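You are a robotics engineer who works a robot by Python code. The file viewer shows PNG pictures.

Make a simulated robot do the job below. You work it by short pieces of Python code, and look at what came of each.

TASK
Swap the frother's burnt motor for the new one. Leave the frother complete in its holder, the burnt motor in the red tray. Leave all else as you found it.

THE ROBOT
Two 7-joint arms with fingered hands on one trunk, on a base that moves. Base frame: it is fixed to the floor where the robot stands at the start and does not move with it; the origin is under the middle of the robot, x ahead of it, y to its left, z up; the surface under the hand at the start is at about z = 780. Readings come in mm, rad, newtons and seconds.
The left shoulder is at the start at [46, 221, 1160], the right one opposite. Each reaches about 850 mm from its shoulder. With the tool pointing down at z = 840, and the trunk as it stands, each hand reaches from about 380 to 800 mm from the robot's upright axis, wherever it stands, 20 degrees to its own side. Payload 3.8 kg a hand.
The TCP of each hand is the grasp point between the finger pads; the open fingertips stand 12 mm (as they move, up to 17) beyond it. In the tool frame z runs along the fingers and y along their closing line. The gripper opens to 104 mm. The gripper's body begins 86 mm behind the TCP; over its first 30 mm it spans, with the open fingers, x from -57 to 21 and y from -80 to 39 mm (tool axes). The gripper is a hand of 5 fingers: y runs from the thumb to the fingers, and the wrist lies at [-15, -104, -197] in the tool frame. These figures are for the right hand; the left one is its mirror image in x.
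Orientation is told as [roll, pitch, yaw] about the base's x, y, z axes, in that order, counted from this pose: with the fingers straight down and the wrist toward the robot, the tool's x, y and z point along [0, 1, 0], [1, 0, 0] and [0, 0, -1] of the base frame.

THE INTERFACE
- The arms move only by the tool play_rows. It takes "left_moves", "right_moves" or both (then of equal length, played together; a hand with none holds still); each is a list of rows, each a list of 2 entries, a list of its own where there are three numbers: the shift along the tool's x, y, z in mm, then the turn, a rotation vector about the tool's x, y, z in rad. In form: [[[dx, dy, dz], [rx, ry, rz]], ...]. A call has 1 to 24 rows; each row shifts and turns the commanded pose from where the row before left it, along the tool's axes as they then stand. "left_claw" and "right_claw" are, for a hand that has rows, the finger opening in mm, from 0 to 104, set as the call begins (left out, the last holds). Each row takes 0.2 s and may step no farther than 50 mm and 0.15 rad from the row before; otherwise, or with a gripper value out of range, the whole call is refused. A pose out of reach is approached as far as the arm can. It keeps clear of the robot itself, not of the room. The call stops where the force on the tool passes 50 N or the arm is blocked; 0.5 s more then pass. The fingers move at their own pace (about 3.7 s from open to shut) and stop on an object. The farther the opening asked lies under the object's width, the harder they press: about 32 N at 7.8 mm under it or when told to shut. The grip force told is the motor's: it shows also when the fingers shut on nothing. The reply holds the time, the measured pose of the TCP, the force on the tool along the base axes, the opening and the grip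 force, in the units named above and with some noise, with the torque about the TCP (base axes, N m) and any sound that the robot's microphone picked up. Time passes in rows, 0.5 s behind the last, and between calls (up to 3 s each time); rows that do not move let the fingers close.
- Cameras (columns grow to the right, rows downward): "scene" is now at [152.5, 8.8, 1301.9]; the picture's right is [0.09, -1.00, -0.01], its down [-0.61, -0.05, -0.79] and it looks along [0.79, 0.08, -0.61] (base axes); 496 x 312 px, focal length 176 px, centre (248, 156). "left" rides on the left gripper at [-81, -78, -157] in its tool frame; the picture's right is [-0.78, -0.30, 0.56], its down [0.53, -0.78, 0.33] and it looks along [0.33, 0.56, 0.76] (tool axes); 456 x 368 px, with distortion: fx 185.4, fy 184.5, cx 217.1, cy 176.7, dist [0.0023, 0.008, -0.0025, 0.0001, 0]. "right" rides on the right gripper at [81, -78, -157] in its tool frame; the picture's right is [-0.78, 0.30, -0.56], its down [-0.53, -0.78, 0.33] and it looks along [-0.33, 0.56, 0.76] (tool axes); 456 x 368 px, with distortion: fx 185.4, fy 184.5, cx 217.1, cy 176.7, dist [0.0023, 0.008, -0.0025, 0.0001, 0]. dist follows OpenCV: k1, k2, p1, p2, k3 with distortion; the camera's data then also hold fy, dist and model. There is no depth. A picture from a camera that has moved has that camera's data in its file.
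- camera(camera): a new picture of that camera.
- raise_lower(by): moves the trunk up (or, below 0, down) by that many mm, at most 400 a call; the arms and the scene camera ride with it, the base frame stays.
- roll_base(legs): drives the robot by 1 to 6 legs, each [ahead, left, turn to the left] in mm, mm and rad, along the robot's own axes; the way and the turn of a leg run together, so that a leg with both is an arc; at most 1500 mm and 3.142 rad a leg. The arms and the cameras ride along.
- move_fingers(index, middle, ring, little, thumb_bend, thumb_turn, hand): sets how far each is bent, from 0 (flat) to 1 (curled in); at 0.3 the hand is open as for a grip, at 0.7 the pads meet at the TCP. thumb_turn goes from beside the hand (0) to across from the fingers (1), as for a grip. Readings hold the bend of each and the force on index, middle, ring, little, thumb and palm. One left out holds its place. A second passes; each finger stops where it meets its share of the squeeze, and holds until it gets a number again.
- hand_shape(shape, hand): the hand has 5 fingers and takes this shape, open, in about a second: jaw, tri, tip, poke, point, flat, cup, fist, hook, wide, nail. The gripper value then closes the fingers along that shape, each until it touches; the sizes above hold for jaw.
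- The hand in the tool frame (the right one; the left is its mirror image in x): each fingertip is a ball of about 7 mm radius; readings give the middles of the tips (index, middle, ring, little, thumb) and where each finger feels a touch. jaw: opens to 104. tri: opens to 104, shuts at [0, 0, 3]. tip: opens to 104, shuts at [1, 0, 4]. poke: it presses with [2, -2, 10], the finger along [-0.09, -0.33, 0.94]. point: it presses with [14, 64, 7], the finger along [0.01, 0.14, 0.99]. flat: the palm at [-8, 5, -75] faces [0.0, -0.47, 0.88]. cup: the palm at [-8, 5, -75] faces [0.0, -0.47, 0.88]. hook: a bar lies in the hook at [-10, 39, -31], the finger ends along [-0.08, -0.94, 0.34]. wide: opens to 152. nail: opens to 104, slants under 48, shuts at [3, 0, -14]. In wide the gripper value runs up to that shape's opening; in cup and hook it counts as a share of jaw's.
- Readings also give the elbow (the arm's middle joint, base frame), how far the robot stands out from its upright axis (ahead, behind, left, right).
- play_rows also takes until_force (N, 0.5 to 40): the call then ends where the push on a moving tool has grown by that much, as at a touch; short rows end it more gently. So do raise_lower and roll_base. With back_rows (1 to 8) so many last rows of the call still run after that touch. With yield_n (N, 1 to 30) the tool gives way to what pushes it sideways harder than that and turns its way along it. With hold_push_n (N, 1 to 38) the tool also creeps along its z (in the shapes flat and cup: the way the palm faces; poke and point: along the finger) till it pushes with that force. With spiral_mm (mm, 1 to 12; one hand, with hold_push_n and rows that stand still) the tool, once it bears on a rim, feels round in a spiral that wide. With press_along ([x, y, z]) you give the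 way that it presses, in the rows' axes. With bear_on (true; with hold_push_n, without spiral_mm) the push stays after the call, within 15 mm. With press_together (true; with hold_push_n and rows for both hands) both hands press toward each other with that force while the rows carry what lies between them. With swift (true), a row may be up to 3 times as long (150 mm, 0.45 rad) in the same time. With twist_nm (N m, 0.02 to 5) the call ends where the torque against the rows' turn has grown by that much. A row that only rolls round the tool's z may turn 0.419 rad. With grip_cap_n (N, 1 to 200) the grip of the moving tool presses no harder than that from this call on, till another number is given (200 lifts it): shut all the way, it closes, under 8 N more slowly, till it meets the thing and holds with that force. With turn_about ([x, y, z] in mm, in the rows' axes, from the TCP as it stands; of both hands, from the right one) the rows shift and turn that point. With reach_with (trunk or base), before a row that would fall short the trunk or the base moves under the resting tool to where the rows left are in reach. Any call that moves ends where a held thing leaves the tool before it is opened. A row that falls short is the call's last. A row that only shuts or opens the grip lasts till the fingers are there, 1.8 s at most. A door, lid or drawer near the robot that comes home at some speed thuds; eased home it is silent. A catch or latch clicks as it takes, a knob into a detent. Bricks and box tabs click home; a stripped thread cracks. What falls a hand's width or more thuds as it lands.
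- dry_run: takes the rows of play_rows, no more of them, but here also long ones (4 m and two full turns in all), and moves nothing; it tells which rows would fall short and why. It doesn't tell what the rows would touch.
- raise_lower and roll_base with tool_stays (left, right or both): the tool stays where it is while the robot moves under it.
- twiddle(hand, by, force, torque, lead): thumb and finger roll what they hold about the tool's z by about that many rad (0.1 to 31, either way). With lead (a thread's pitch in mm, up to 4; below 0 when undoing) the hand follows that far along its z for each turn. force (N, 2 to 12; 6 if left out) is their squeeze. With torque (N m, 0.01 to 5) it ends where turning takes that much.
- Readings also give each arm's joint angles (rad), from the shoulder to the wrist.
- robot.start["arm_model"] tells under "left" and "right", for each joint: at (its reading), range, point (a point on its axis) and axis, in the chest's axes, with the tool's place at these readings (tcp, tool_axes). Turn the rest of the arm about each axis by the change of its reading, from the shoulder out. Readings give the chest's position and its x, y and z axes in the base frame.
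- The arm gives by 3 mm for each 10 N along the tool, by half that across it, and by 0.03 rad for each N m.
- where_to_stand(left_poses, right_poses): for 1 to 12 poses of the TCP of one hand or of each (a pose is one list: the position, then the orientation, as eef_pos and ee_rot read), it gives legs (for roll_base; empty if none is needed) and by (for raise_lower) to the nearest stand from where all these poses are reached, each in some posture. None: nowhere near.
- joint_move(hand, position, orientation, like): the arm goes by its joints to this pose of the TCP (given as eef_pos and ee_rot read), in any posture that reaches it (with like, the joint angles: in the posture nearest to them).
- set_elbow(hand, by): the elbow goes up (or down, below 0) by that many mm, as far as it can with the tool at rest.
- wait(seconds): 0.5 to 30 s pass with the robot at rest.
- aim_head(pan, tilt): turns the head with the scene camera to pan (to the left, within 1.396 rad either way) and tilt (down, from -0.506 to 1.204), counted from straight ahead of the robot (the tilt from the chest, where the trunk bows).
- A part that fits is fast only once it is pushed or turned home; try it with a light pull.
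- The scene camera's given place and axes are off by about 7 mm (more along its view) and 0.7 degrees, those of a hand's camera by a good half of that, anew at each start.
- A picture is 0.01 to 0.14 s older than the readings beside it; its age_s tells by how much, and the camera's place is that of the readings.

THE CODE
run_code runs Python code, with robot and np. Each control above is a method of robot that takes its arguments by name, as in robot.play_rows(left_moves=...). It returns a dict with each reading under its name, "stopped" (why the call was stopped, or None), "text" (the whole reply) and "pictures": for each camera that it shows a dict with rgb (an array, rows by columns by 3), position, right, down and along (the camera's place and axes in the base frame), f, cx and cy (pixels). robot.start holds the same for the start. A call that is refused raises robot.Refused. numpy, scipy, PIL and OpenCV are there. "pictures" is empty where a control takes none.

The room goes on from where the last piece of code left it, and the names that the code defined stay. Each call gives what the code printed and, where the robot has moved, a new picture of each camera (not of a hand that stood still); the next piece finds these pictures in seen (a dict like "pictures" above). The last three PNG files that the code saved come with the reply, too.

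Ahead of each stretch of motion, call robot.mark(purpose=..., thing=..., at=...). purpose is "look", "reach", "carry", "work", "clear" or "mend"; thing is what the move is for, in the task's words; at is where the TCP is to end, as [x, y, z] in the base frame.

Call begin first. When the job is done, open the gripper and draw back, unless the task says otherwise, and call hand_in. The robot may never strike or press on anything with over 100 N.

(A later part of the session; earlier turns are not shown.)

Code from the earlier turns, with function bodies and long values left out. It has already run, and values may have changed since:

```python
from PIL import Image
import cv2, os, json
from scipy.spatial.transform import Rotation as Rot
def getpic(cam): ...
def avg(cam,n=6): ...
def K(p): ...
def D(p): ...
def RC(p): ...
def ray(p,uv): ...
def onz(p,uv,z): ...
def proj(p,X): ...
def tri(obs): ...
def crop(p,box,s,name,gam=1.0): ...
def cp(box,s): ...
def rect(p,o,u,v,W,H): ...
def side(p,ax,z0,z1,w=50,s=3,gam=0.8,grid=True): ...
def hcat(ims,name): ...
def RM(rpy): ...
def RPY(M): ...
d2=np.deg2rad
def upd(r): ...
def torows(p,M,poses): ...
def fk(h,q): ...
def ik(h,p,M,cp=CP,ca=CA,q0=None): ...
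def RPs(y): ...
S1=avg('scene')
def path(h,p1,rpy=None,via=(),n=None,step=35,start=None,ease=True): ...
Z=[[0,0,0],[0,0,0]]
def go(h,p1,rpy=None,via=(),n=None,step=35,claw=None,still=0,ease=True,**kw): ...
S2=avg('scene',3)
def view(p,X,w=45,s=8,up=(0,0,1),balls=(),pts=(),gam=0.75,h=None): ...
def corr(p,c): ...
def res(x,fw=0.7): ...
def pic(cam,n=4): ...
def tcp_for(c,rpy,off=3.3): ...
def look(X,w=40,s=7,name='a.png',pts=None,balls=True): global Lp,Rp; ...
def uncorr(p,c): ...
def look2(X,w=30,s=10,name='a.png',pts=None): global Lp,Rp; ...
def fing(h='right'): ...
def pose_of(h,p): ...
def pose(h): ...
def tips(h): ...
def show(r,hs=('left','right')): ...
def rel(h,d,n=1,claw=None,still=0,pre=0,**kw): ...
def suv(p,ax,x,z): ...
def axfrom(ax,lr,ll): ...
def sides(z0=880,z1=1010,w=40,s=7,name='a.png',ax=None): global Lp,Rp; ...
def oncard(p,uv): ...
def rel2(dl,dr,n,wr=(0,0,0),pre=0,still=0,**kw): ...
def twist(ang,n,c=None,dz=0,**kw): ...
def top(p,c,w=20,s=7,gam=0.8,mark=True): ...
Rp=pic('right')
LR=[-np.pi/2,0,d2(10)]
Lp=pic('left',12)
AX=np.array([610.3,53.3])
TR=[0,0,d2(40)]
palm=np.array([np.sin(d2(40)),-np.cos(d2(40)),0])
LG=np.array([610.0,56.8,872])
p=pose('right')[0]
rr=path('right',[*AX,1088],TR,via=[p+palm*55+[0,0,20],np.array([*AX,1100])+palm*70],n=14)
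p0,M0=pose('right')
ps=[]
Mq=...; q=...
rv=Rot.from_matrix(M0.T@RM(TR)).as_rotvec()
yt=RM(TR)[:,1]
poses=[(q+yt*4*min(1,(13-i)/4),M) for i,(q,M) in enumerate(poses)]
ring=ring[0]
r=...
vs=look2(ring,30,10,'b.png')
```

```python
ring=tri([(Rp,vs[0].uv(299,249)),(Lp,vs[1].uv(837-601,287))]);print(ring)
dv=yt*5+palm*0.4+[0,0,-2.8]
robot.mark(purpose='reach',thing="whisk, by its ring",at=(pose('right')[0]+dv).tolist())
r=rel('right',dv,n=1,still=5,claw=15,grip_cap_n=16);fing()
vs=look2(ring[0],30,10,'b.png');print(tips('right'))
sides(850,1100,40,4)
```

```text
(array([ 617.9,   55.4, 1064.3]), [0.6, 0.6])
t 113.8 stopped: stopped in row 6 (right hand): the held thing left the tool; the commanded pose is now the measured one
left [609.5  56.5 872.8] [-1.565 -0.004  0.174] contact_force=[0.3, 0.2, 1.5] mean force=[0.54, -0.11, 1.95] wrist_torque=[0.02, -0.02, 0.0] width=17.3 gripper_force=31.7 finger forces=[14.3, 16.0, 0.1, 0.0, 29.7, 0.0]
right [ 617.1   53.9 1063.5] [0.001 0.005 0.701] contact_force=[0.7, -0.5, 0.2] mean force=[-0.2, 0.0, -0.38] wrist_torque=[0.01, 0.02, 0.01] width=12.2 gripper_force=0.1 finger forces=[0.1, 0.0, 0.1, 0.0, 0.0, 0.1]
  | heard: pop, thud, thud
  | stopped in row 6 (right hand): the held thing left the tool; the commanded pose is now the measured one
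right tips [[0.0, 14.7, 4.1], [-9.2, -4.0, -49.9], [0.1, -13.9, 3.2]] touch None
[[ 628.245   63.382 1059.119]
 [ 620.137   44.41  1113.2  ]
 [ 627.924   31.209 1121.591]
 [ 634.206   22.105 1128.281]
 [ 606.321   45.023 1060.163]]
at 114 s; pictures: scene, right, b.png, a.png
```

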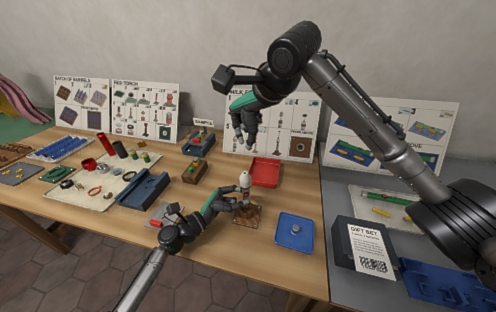

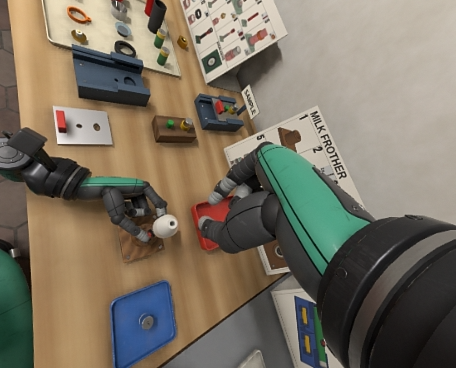

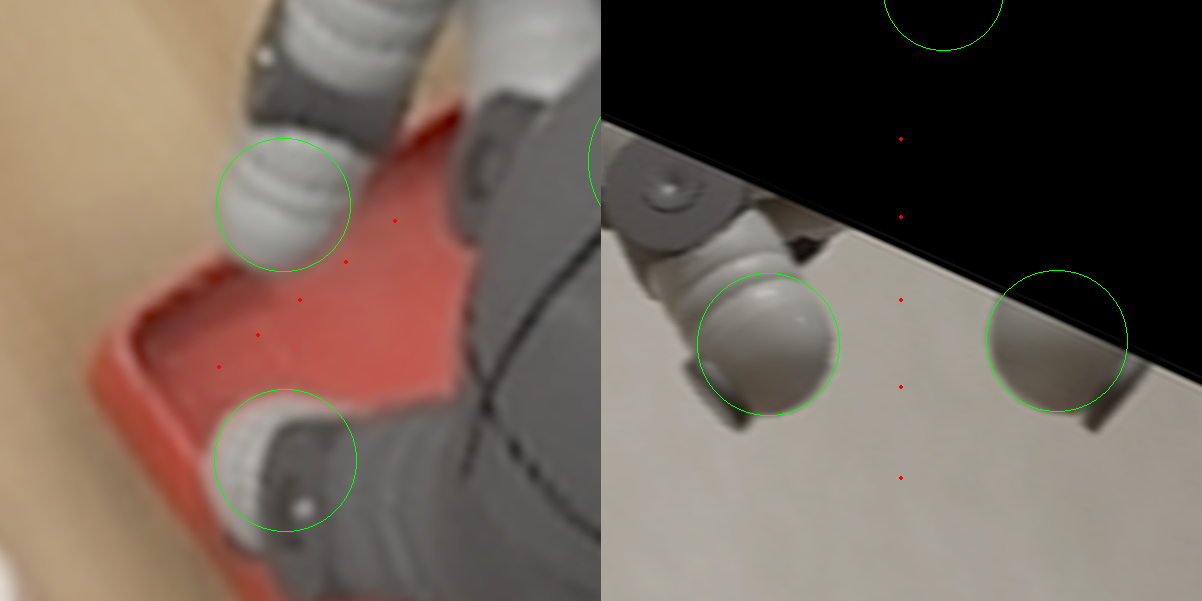

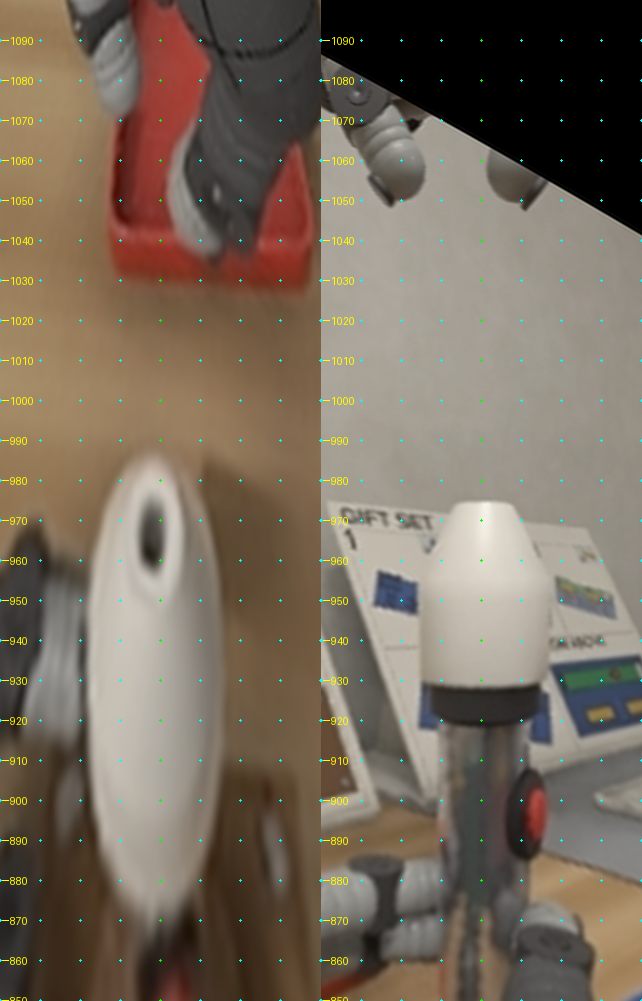

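```python
Sp=pic('scene',10);Rp=pic('right',8);Lp=pic('left',8)
crop(Sp,(0,60,496,312),2.8,'a.png',0.8);crop(Rp,(0,0,456,368),2.8,'b.png',0.7);crop(Lp,(0,0,456,368),2.8,'c.png',0.7)
```

```text
at 114 s; pictures: a.png, b.png, c.png
```

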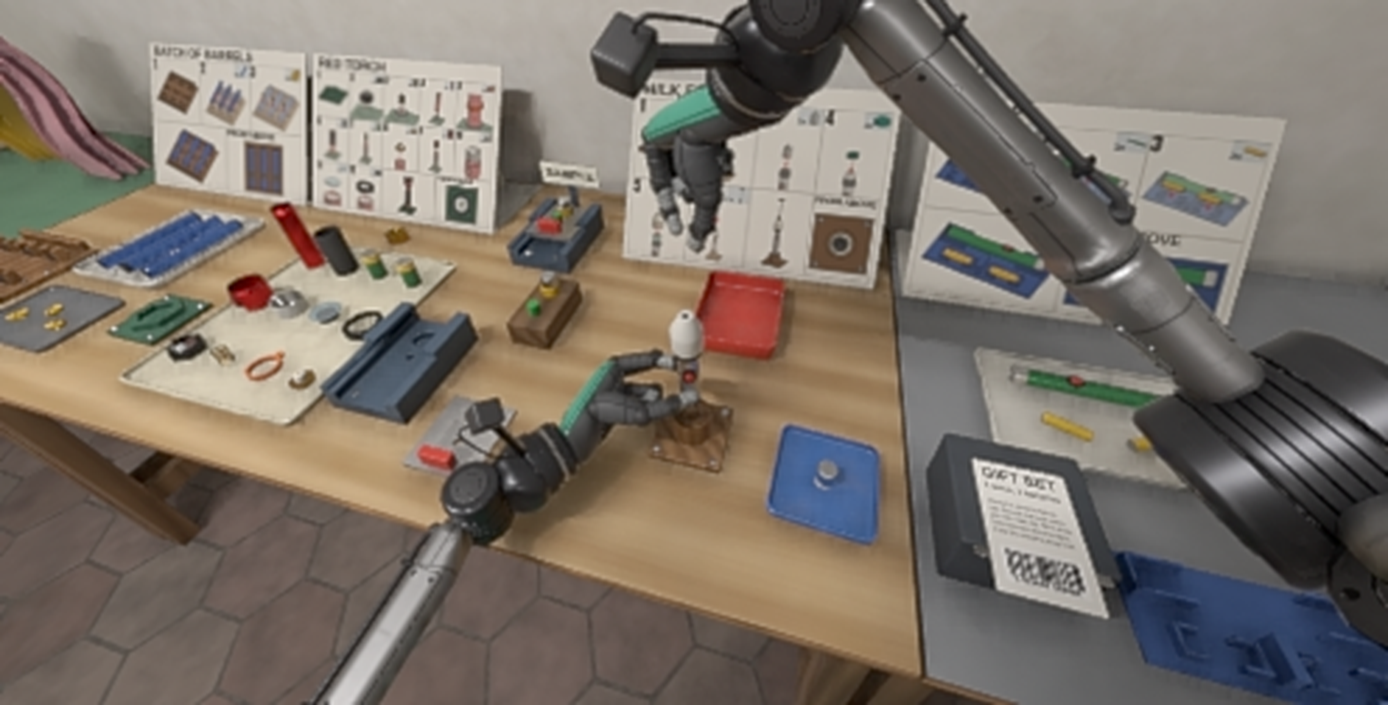

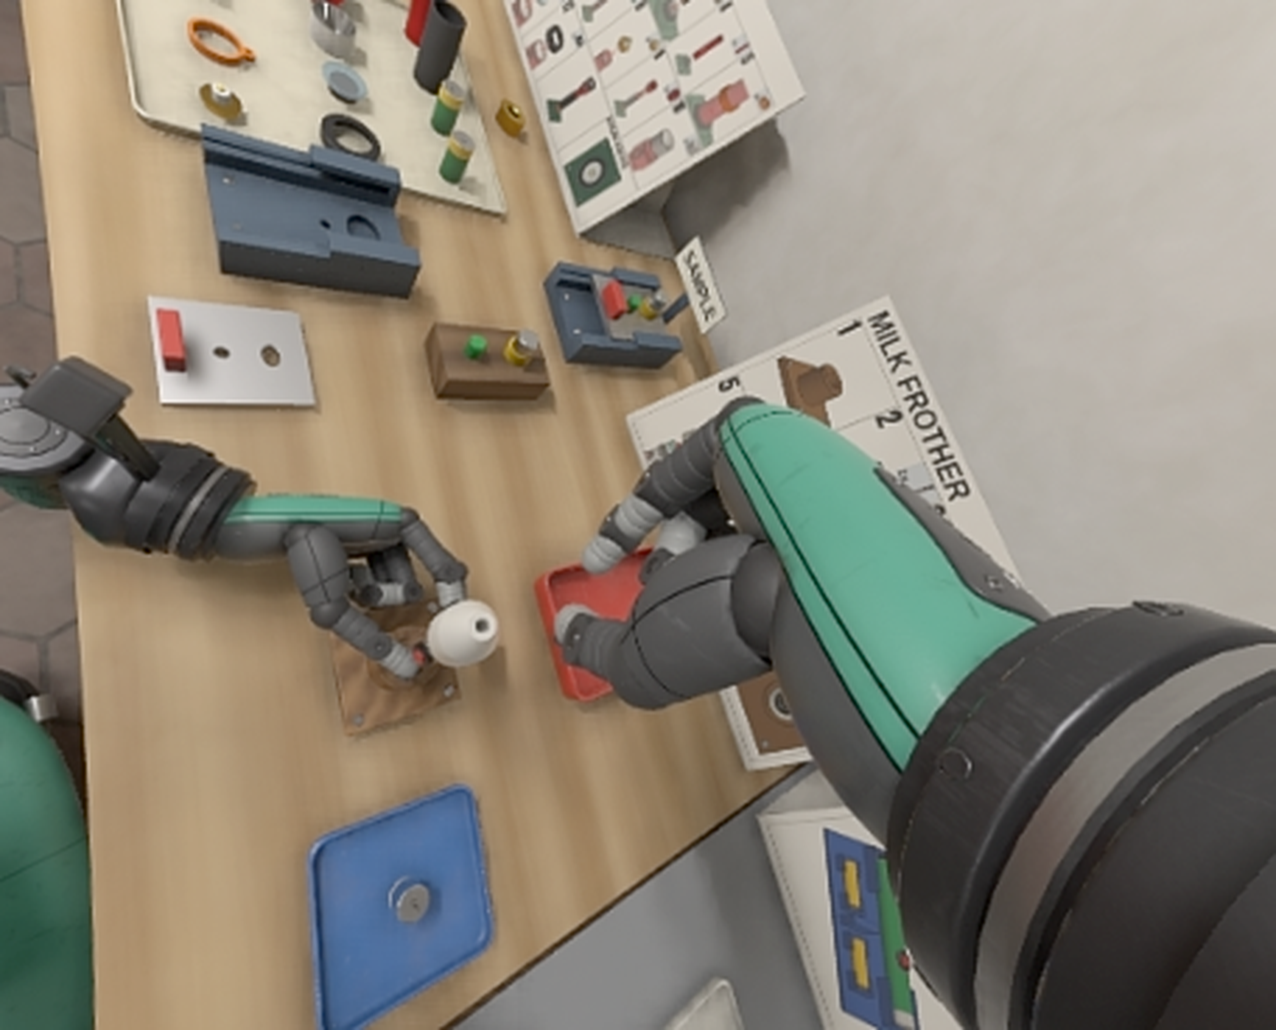

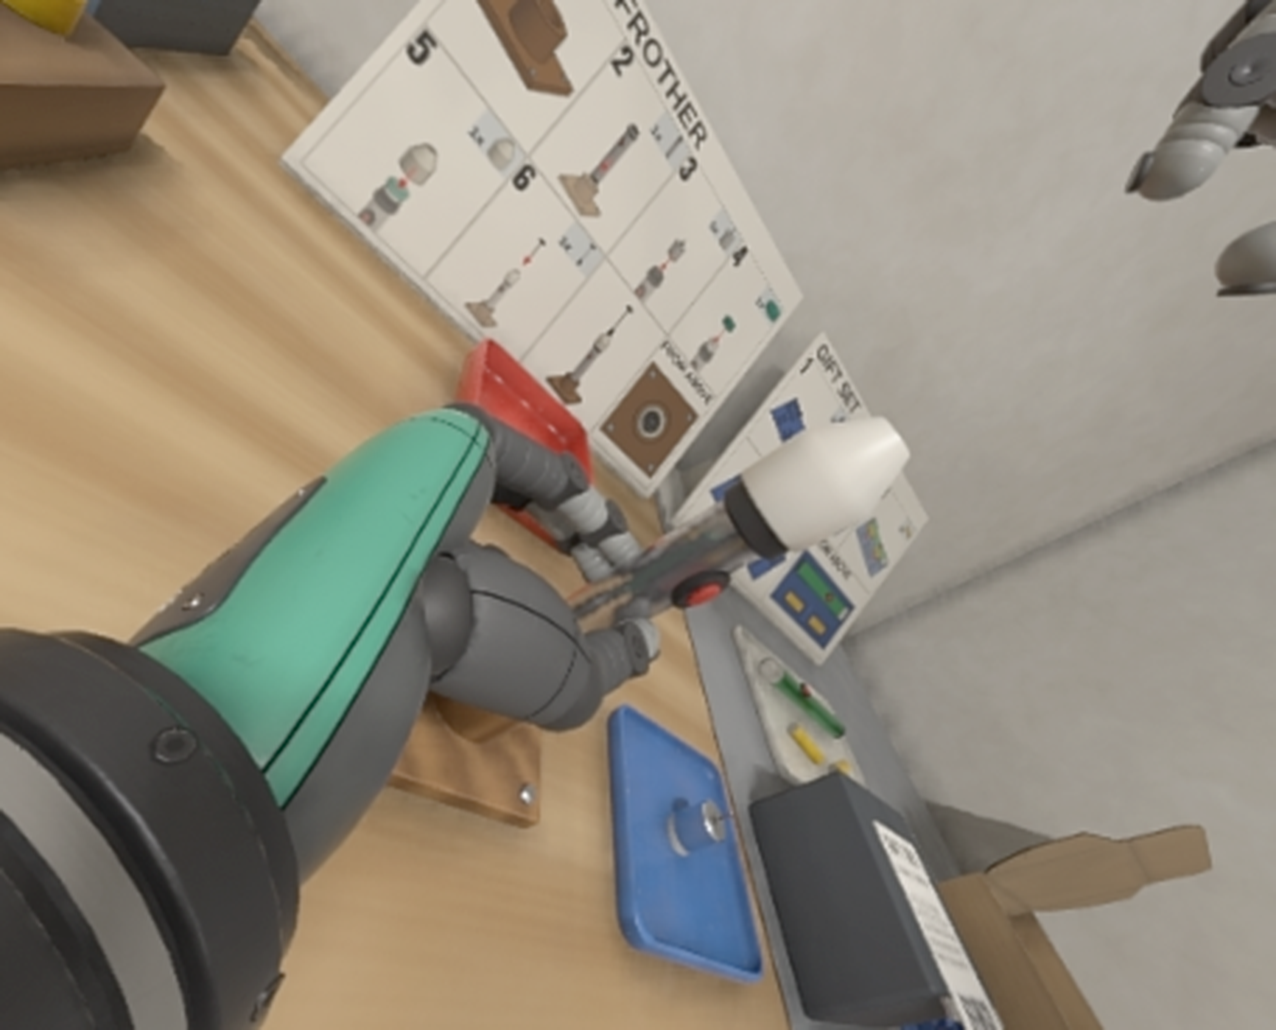

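```python
def diff(a,b):
    A=cv2.cvtColor(a['rgb'],cv2.COLOR_RGB2GRAY).astype(np.float32);B=cv2.cvtColor(b['rgb'],cv2.COLOR_RGB2GRAY).astype(np.float32)
    sh,_=cv2.phaseCorrelate(A[60:200,:150].copy(),B[60:200,:150].copy())
    B=cv2.warpAffine(B,np.float32([[1,0,-sh[0]],[0,1,-sh[1]]]),A.shape[::-1],flags=cv2.INTER_CUBIC)
    B*=np.median(A/(B+1e-3));return np.clip(128+(A-B)*5,0,255).astype(np.uint8)
Image.fromarray(diff(Sp,S1)).resize((1240,780),Image.BICUBIC).save('a.png')
Image.fromarray(diff(Sp,S2)).resize((1240,780),Image.BICUBIC).save('b.png')
crop(Sp,(300,130,496,312),6,'c.png',0.7)
```

```text
at 114 s; pictures: a.png, b.png, c.png
```

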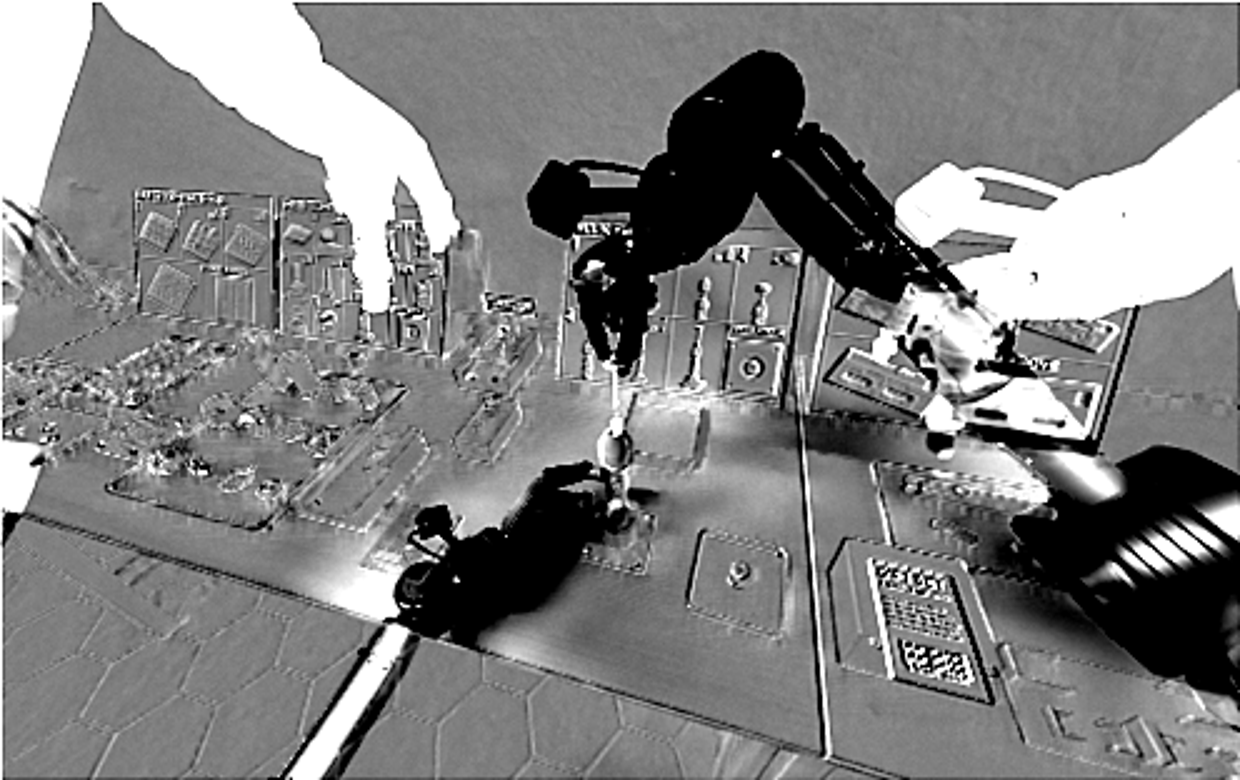

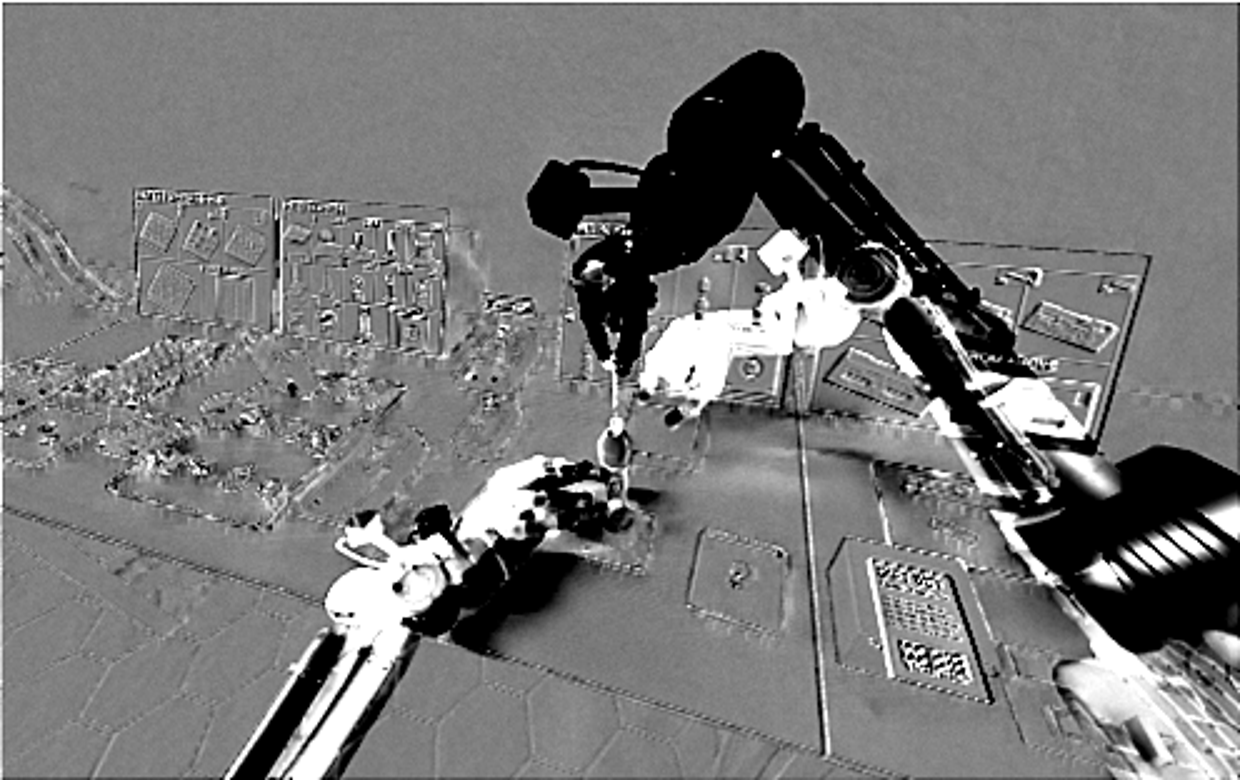

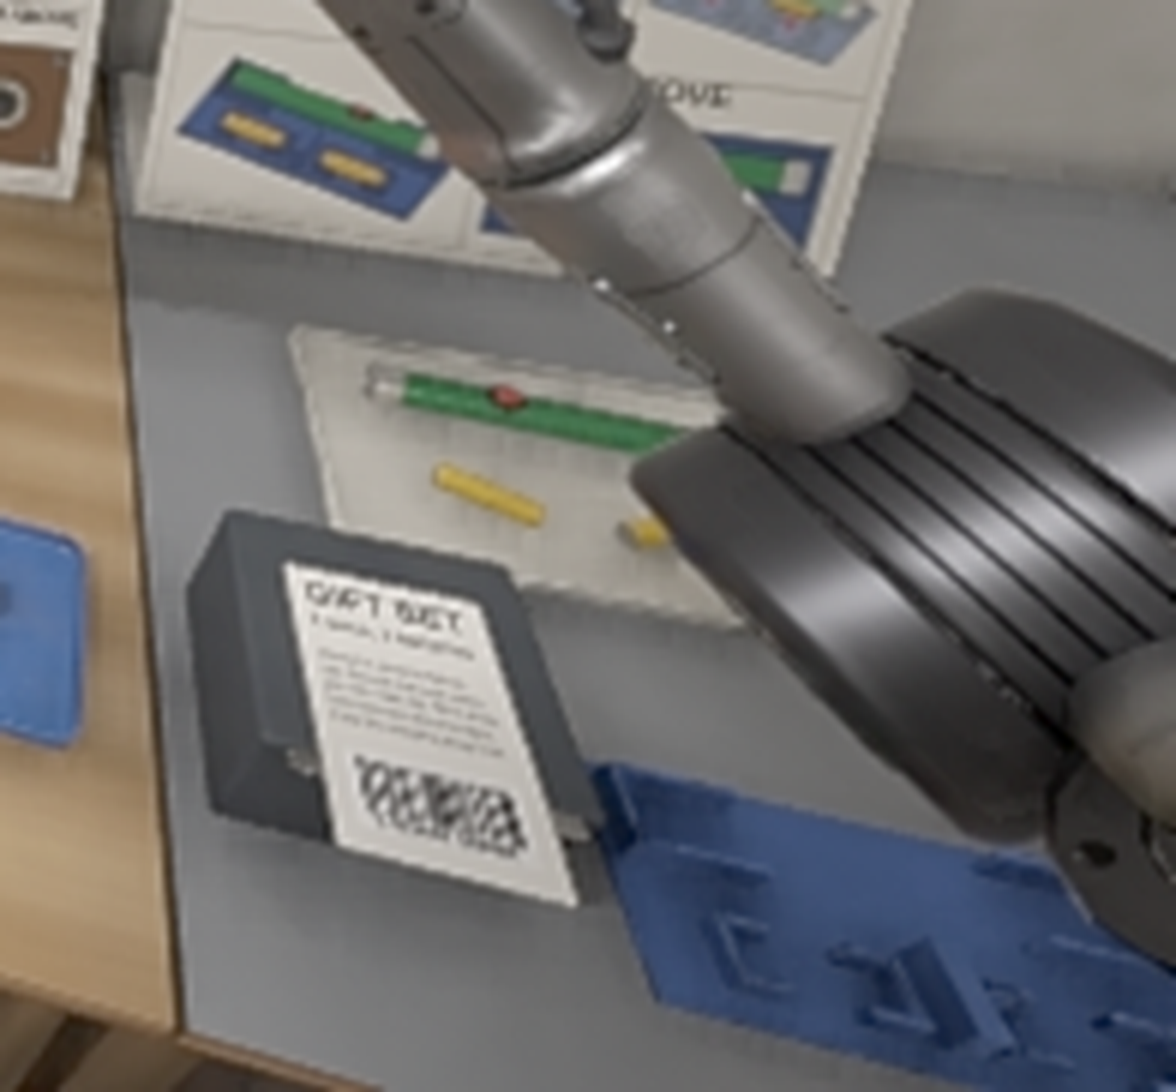

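```python
robot.mark(purpose='look',thing='the fallen whisk',at=pose('right')[0].tolist())
r=upd(robot.aim_head(pan=-0.75,tilt=0.65));show(r)
Sr=pic('scene',8);crop(Sr,(0,0,496,312),2.8,'a.png',0.75)
```

```text
t 116.0 stopped: None
left [608.6  56.1 871.1] [-1.565  0.003  0.174] contact_force=[-0.7, -0.9, 1.3] wrist_torque=[-0.01, 0.09, 0.01] width=16.1 gripper_force=32.7 finger forces=[14.1, 12.4, 0.0, 0.1, 28.3, 0.0]
right [ 617.1   53.8 1063.4] [0.001 0.005 0.701] contact_force=[-0.5, -0.9, 0.6] wrist_torque=[-0.03, 0.04, 0.03] width=14.9 gripper_force=0.0 finger forces=[0.0, 0.0, 0.0, 0.1, 0.1, 0.1]
at 116 s; pictures: scene, a.png
```

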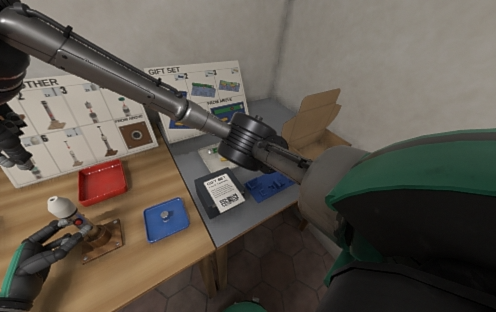

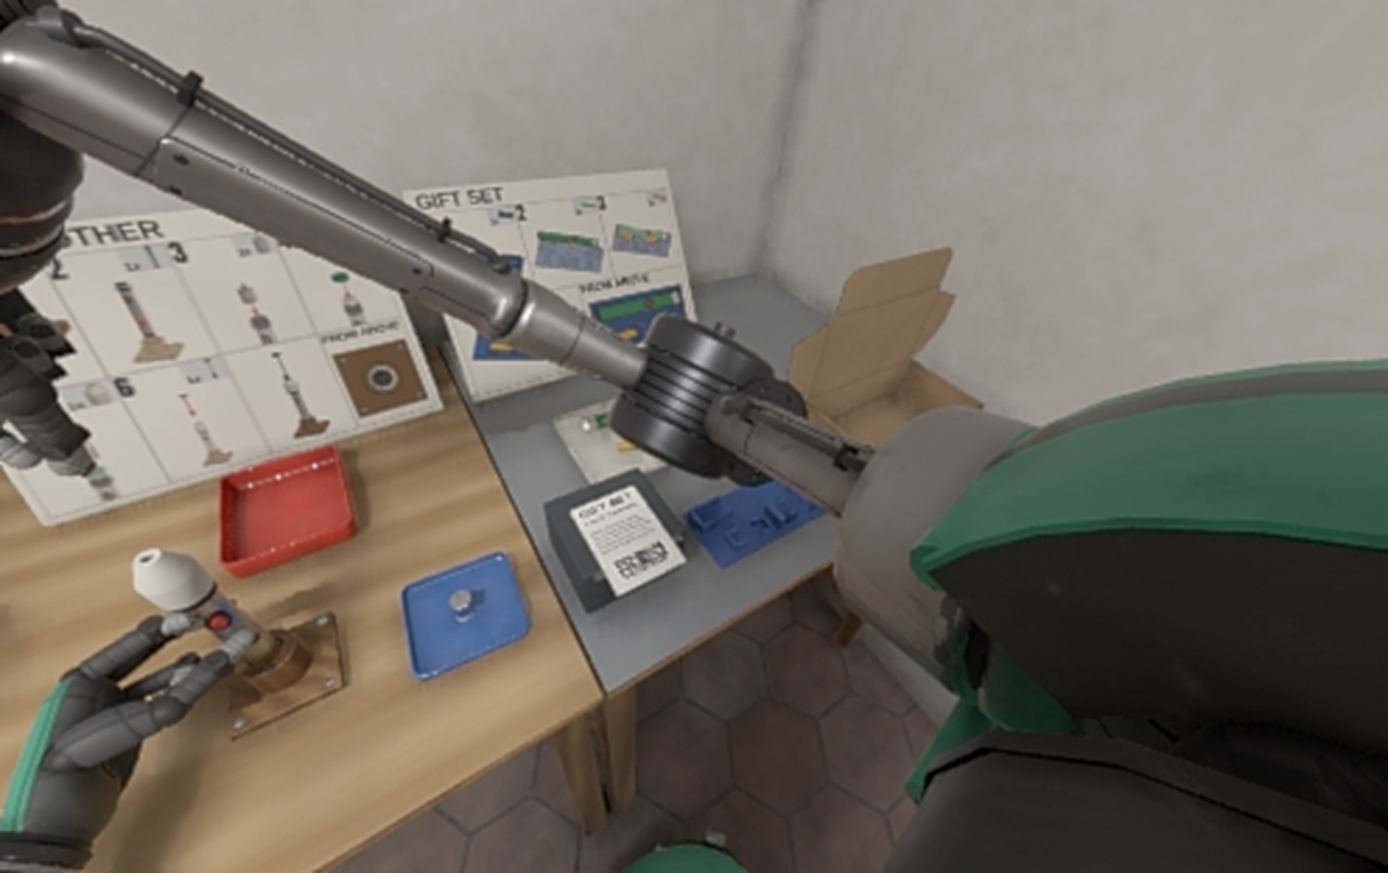

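```python
AX=np.array([608.5,54.5])
robot.mark(purpose='reach',thing="frother's cone",at=[*AX,950])
r=upd(robot.hand_shape(shape='tri',hand='right'))
r=go('right',[*AX,950],TR,n=9,claw=50)
Sr2=pic('scene',8);crop(Sr2,(120,40,400,312),4,'b.png',0.75)
sides(850,1010,40,6)
```

```text
t 119.4 stopped: None
left [608.9  56.3 871. ] [-1.565  0.     0.174] contact_force=[-0.4, 0.1, 0.7] wrist_torque=[-0.02, 0.02, -0.02] width=16.0 gripper_force=31.3 finger forces=[14.5, 12.9, 0.0, 0.0, 27.9, 0.0]
right [608.5  55.  950.4] [0.002 0.006 0.702] contact_force=[0.3, -0.7, -0.6] wrist_torque=[-0.02, 0.01, 0.0] width=48.7 gripper_force=0.1 finger forces=[0.0, 0.0, 0.1, 0.0, 0.1, 0.0]
at 119 s; pictures: scene, right, b.png, a.png
```

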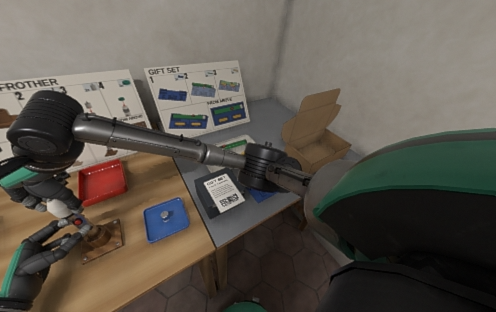

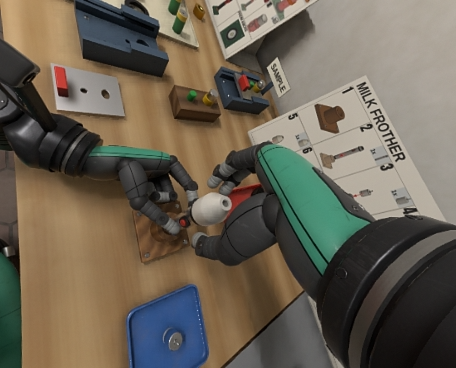

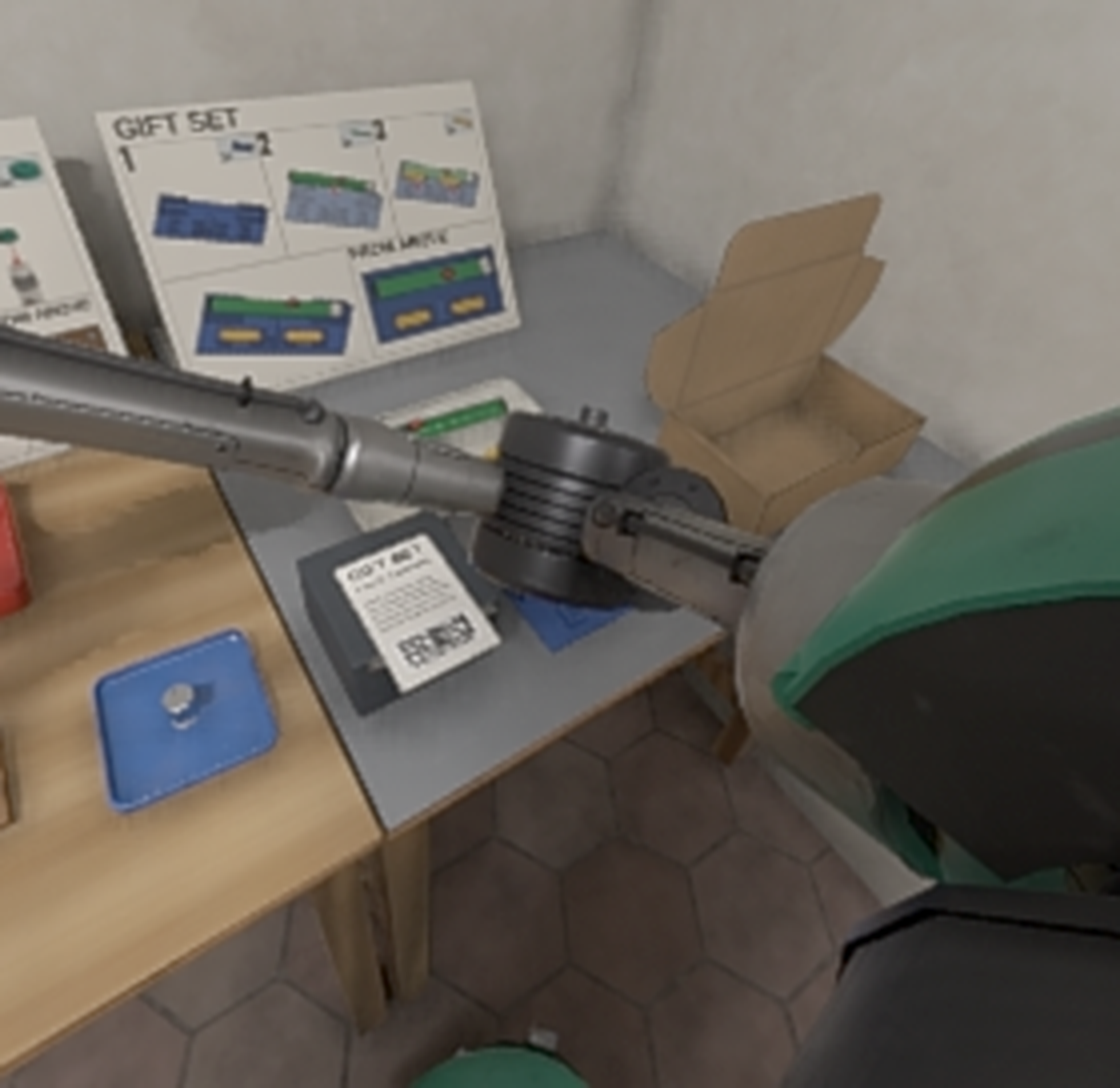

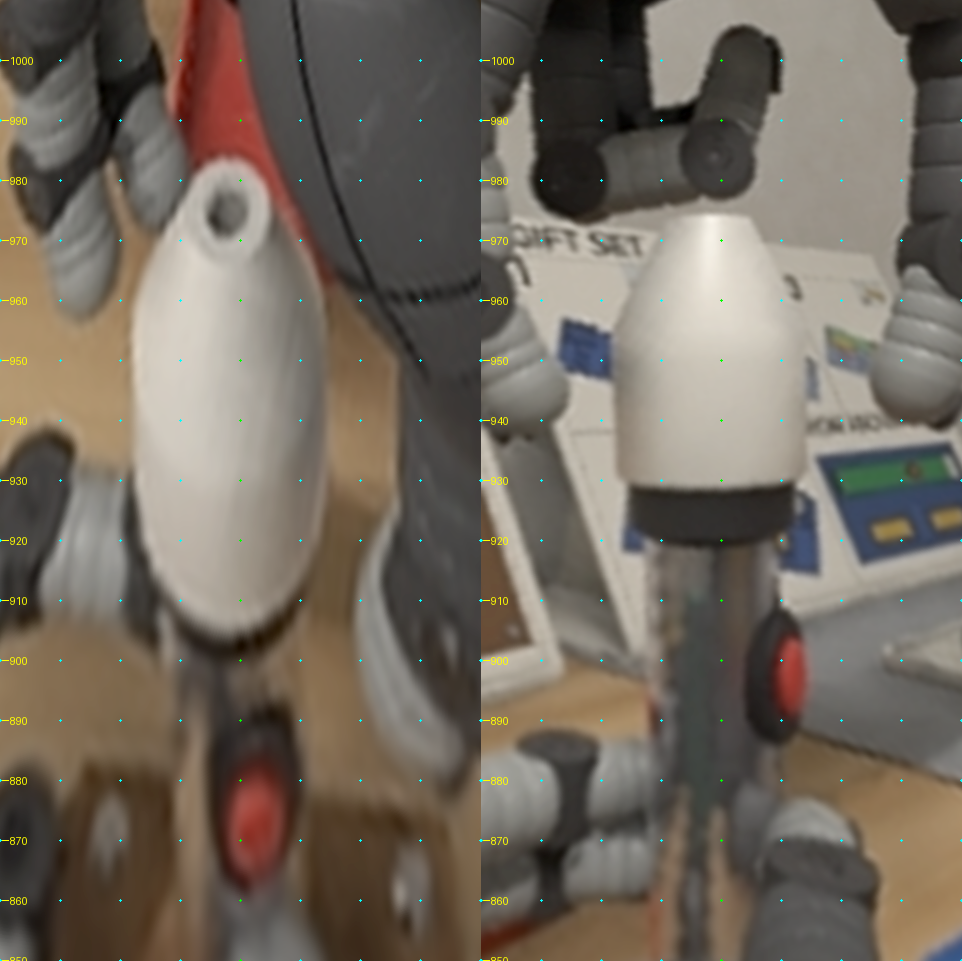

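```python
robot.mark(purpose='look',thing='the fallen whisk',at=pose('right')[0].tolist())
r=upd(robot.aim_head(pan=0.75,tilt=0.8));show(r)
Sl=pic('scene',8);crop(Sl,(0,0,496,312),2.8,'a.png',0.7)
crop(Sr2,(125,60,215,150),10,'b.png',0.7)
```

```text
t 121.4 stopped: None
left [608.9  56.3 870.9] [-1.565  0.     0.174] contact_force=[-0.3, -1.0, 0.2] wrist_torque=[0.0, -0.01, -0.03] width=16.0 gripper_force=31.6 finger forces=[14.4, 12.9, 0.1, 0.1, 27.8, 0.0]
right [608.6  55.5 951. ] [-0.003 -0.002  0.7  ] contact_force=[0.1, 0.8, 0.6] wrist_torque=[0.01, -0.01, 0.01] width=48.7 gripper_force=0.1 finger forces=[0.1, 0.0, 0.1, 0.0, 0.1, 0.0]
at 121 s; pictures: scene, a.png, b.png
```

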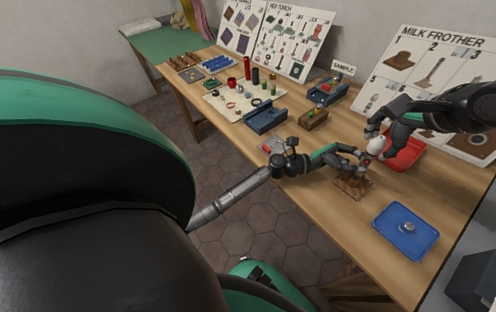

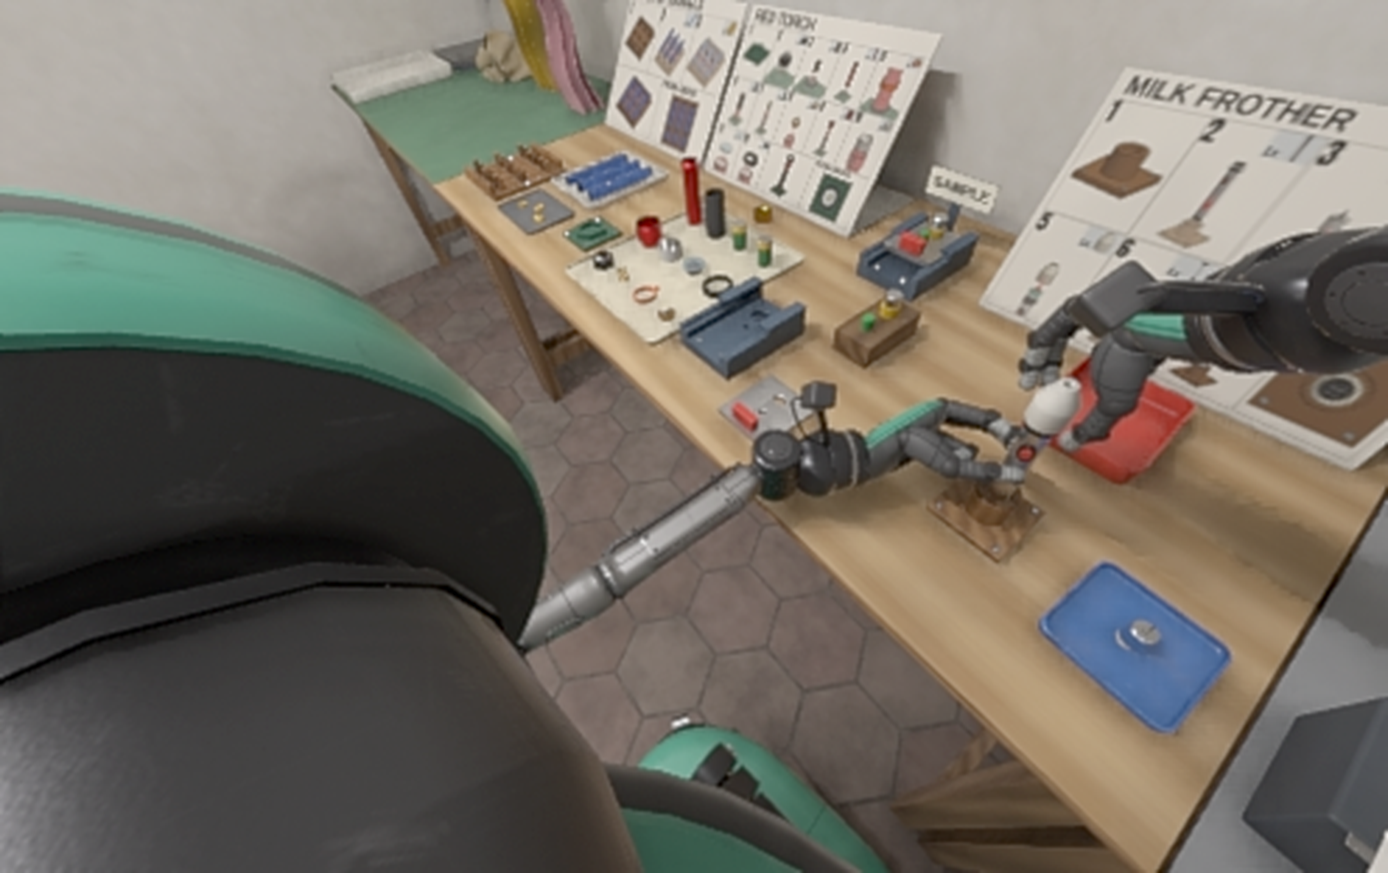

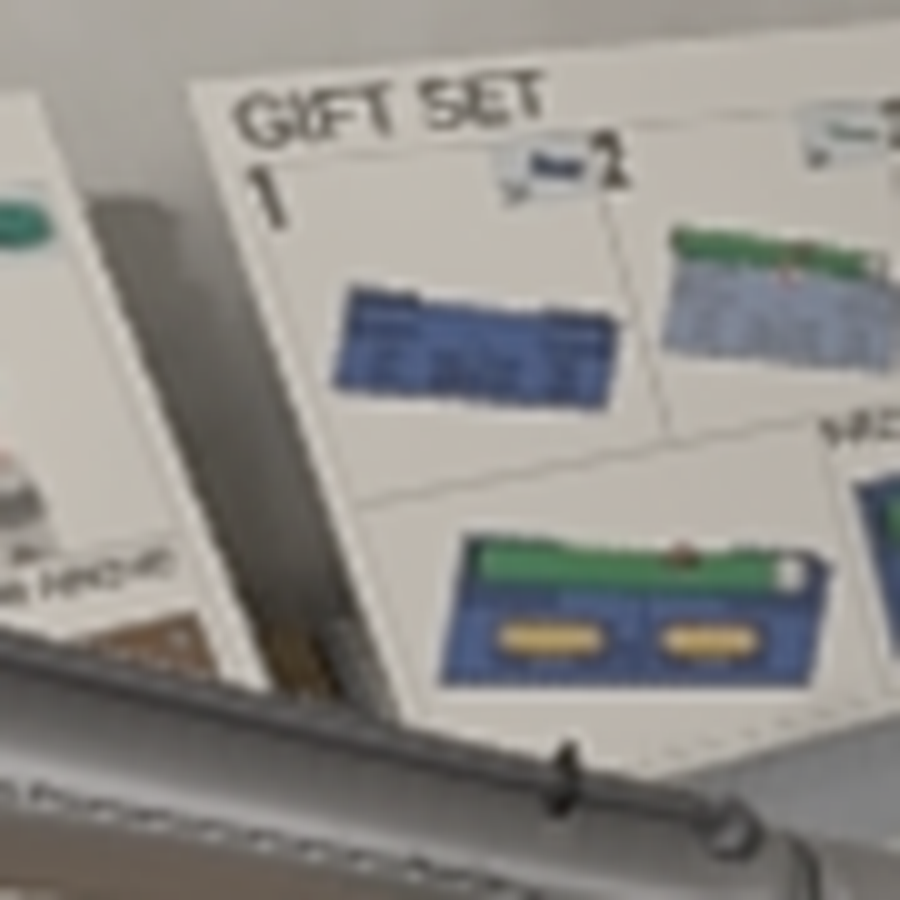

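```python
AX=axfrom(AX,-1.8,-1.7);print(AX)
CG=tcp_for([*AX,939.5],TR,3.6)-yt*0.8
robot.mark(purpose='reach',thing="frother's cone",at=CG.tolist())
r=go('right',CG,TR,n=2,still=5,claw=18,grip_cap_n=28);fing();fing('left')
vs=look2([*AX,940],40,7.5,'b.png');print(tips('right'))
sides(850,1010,40,6)
```

```text
[609.367  56.226]
t 123.3 stopped: None
left [609.6  56.8 870.9] [-1.565 -0.001  0.173] contact_force=[-0.8, 0.7, -3.0] mean force=[-0.85, 0.02, -2.97] wrist_torque=[0.02, 0.04, 0.03] width=15.1 gripper_force=29.9 finger forces=[13.1, 13.9, 0.0, 0.0, 27.6, 0.1]
right [609.   55.4 943.9] [ 0.002 -0.     0.696] contact_force=[-0.1, -0.6, 3.0] mean force=[0.21, -0.21, 3.09] wrist_torque=[0.05, 0.0, -0.01] width=21.7 gripper_force=14.3 finger forces=[8.8, 8.8, 0.0, 0.0, 16.4, 0.1]
right tips [[8.7, 18.3, 4.0], [-9.0, 17.8, 4.4], [-0.3, -21.0, 3.1]] touch [[6.7, 13.6, 3.5], [-6.7, 13.4, 4.3], None, None, [0.1, -15.9, 3.6]]
left tips [[-8.7, 13.4, 3.4], [5.9, 15.1, 3.8], [-1.3, -15.6, 1.7]] touch [[-8.7, 11.0, 2.1], [5.8, 11.5, 2.4], None, None, [-0.7, -11.5, 1.8]]
[[ 617.497   73.801  939.868]
 [ 628.463   59.899  939.434]
 [ 620.515   32.758 1008.304]
 [ 627.651   24.374 1013.583]
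 [ 593.112   41.693  940.749]]
at 123 s; pictures: scene, right, b.png, a.png
```

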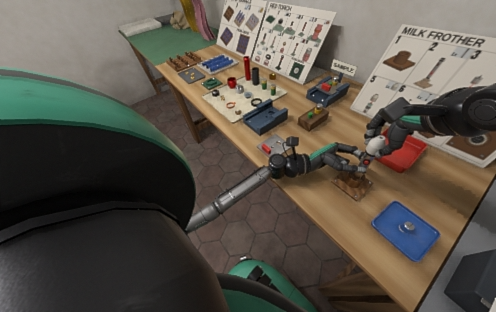

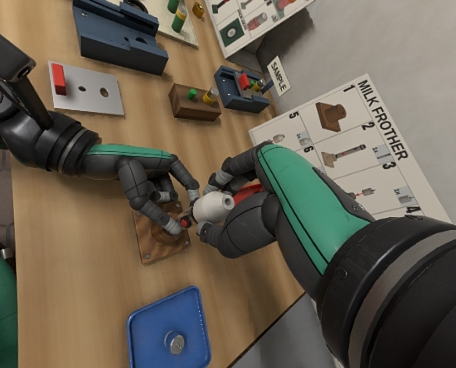

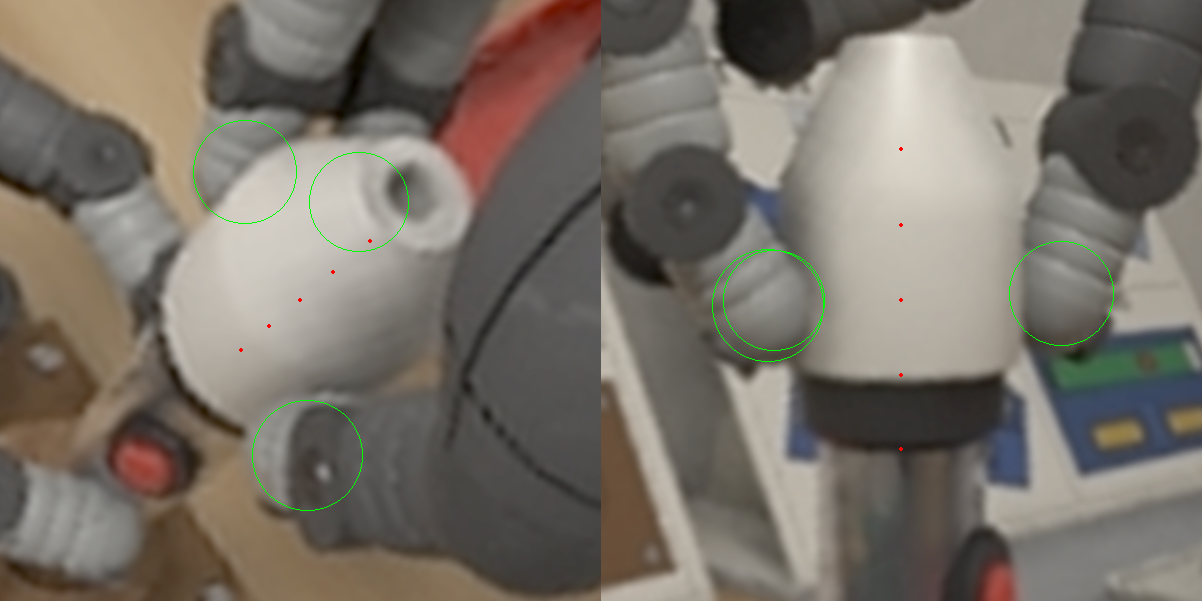

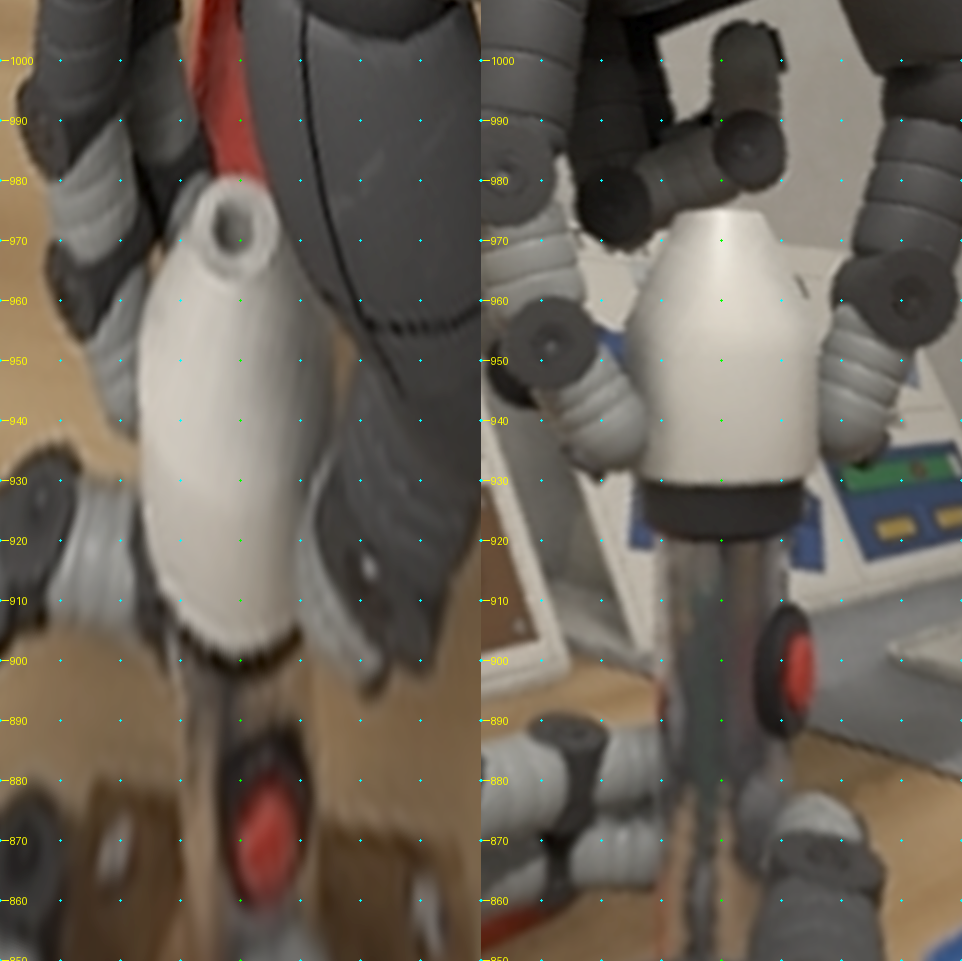

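```python
CSEAT=pose('right');LSEAT=pose('left')
robot.mark(purpose='work',thing='cone: pull it off the handle',at=(CSEAT[0]+[0,0,10]).tolist())
r=rel2(np.array([0,0.3,-7]),[0,-1.5,10],5,pre=2,right_claw=12,grip_cap_n=200);fing('left');fing()
sides(850,1010,40,6)
```

```text
t 125.2 stopped: None
left [610.7  56.4 869.5] [-1.57  -0.01   0.173] contact_force=[-5.0, -1.8, 9.0] wrist_torque=[0.03, -0.11, 0.05] width=15.5 gripper_force=30.9 finger forces=[12.7, 12.2, 0.0, 0.1, 29.9, 0.0]
right [610.8  52.9 946.3] [0.001 0.005 0.695] contact_force=[4.7, 1.1, -10.0] wrist_torque=[0.06, -0.09, -0.05] width=17.5 gripper_force=24.3 finger forces=[14.5, 11.8, 0.0, 0.0, 21.8, 0.0]
left tips [[-9.5, 14.3, 2.7], [8.0, 14.8, 2.8], [-3.3, -15.4, 2.0]] touch [[-11.2, 10.7, 2.5], [8.6, 10.6, 1.7], None, None, [-2.6, -11.0, 2.3]]
right tips [[11.3, 17.9, 4.3], [-9.5, 16.8, 3.6], [-0.3, -21.0, 3.1]] touch [[8.8, 14.3, 4.7], [-6.7, 13.4, 4.8], None, None, [1.1, -14.8, 3.0]]
at 125 s; pictures: scene, right, a.png
```

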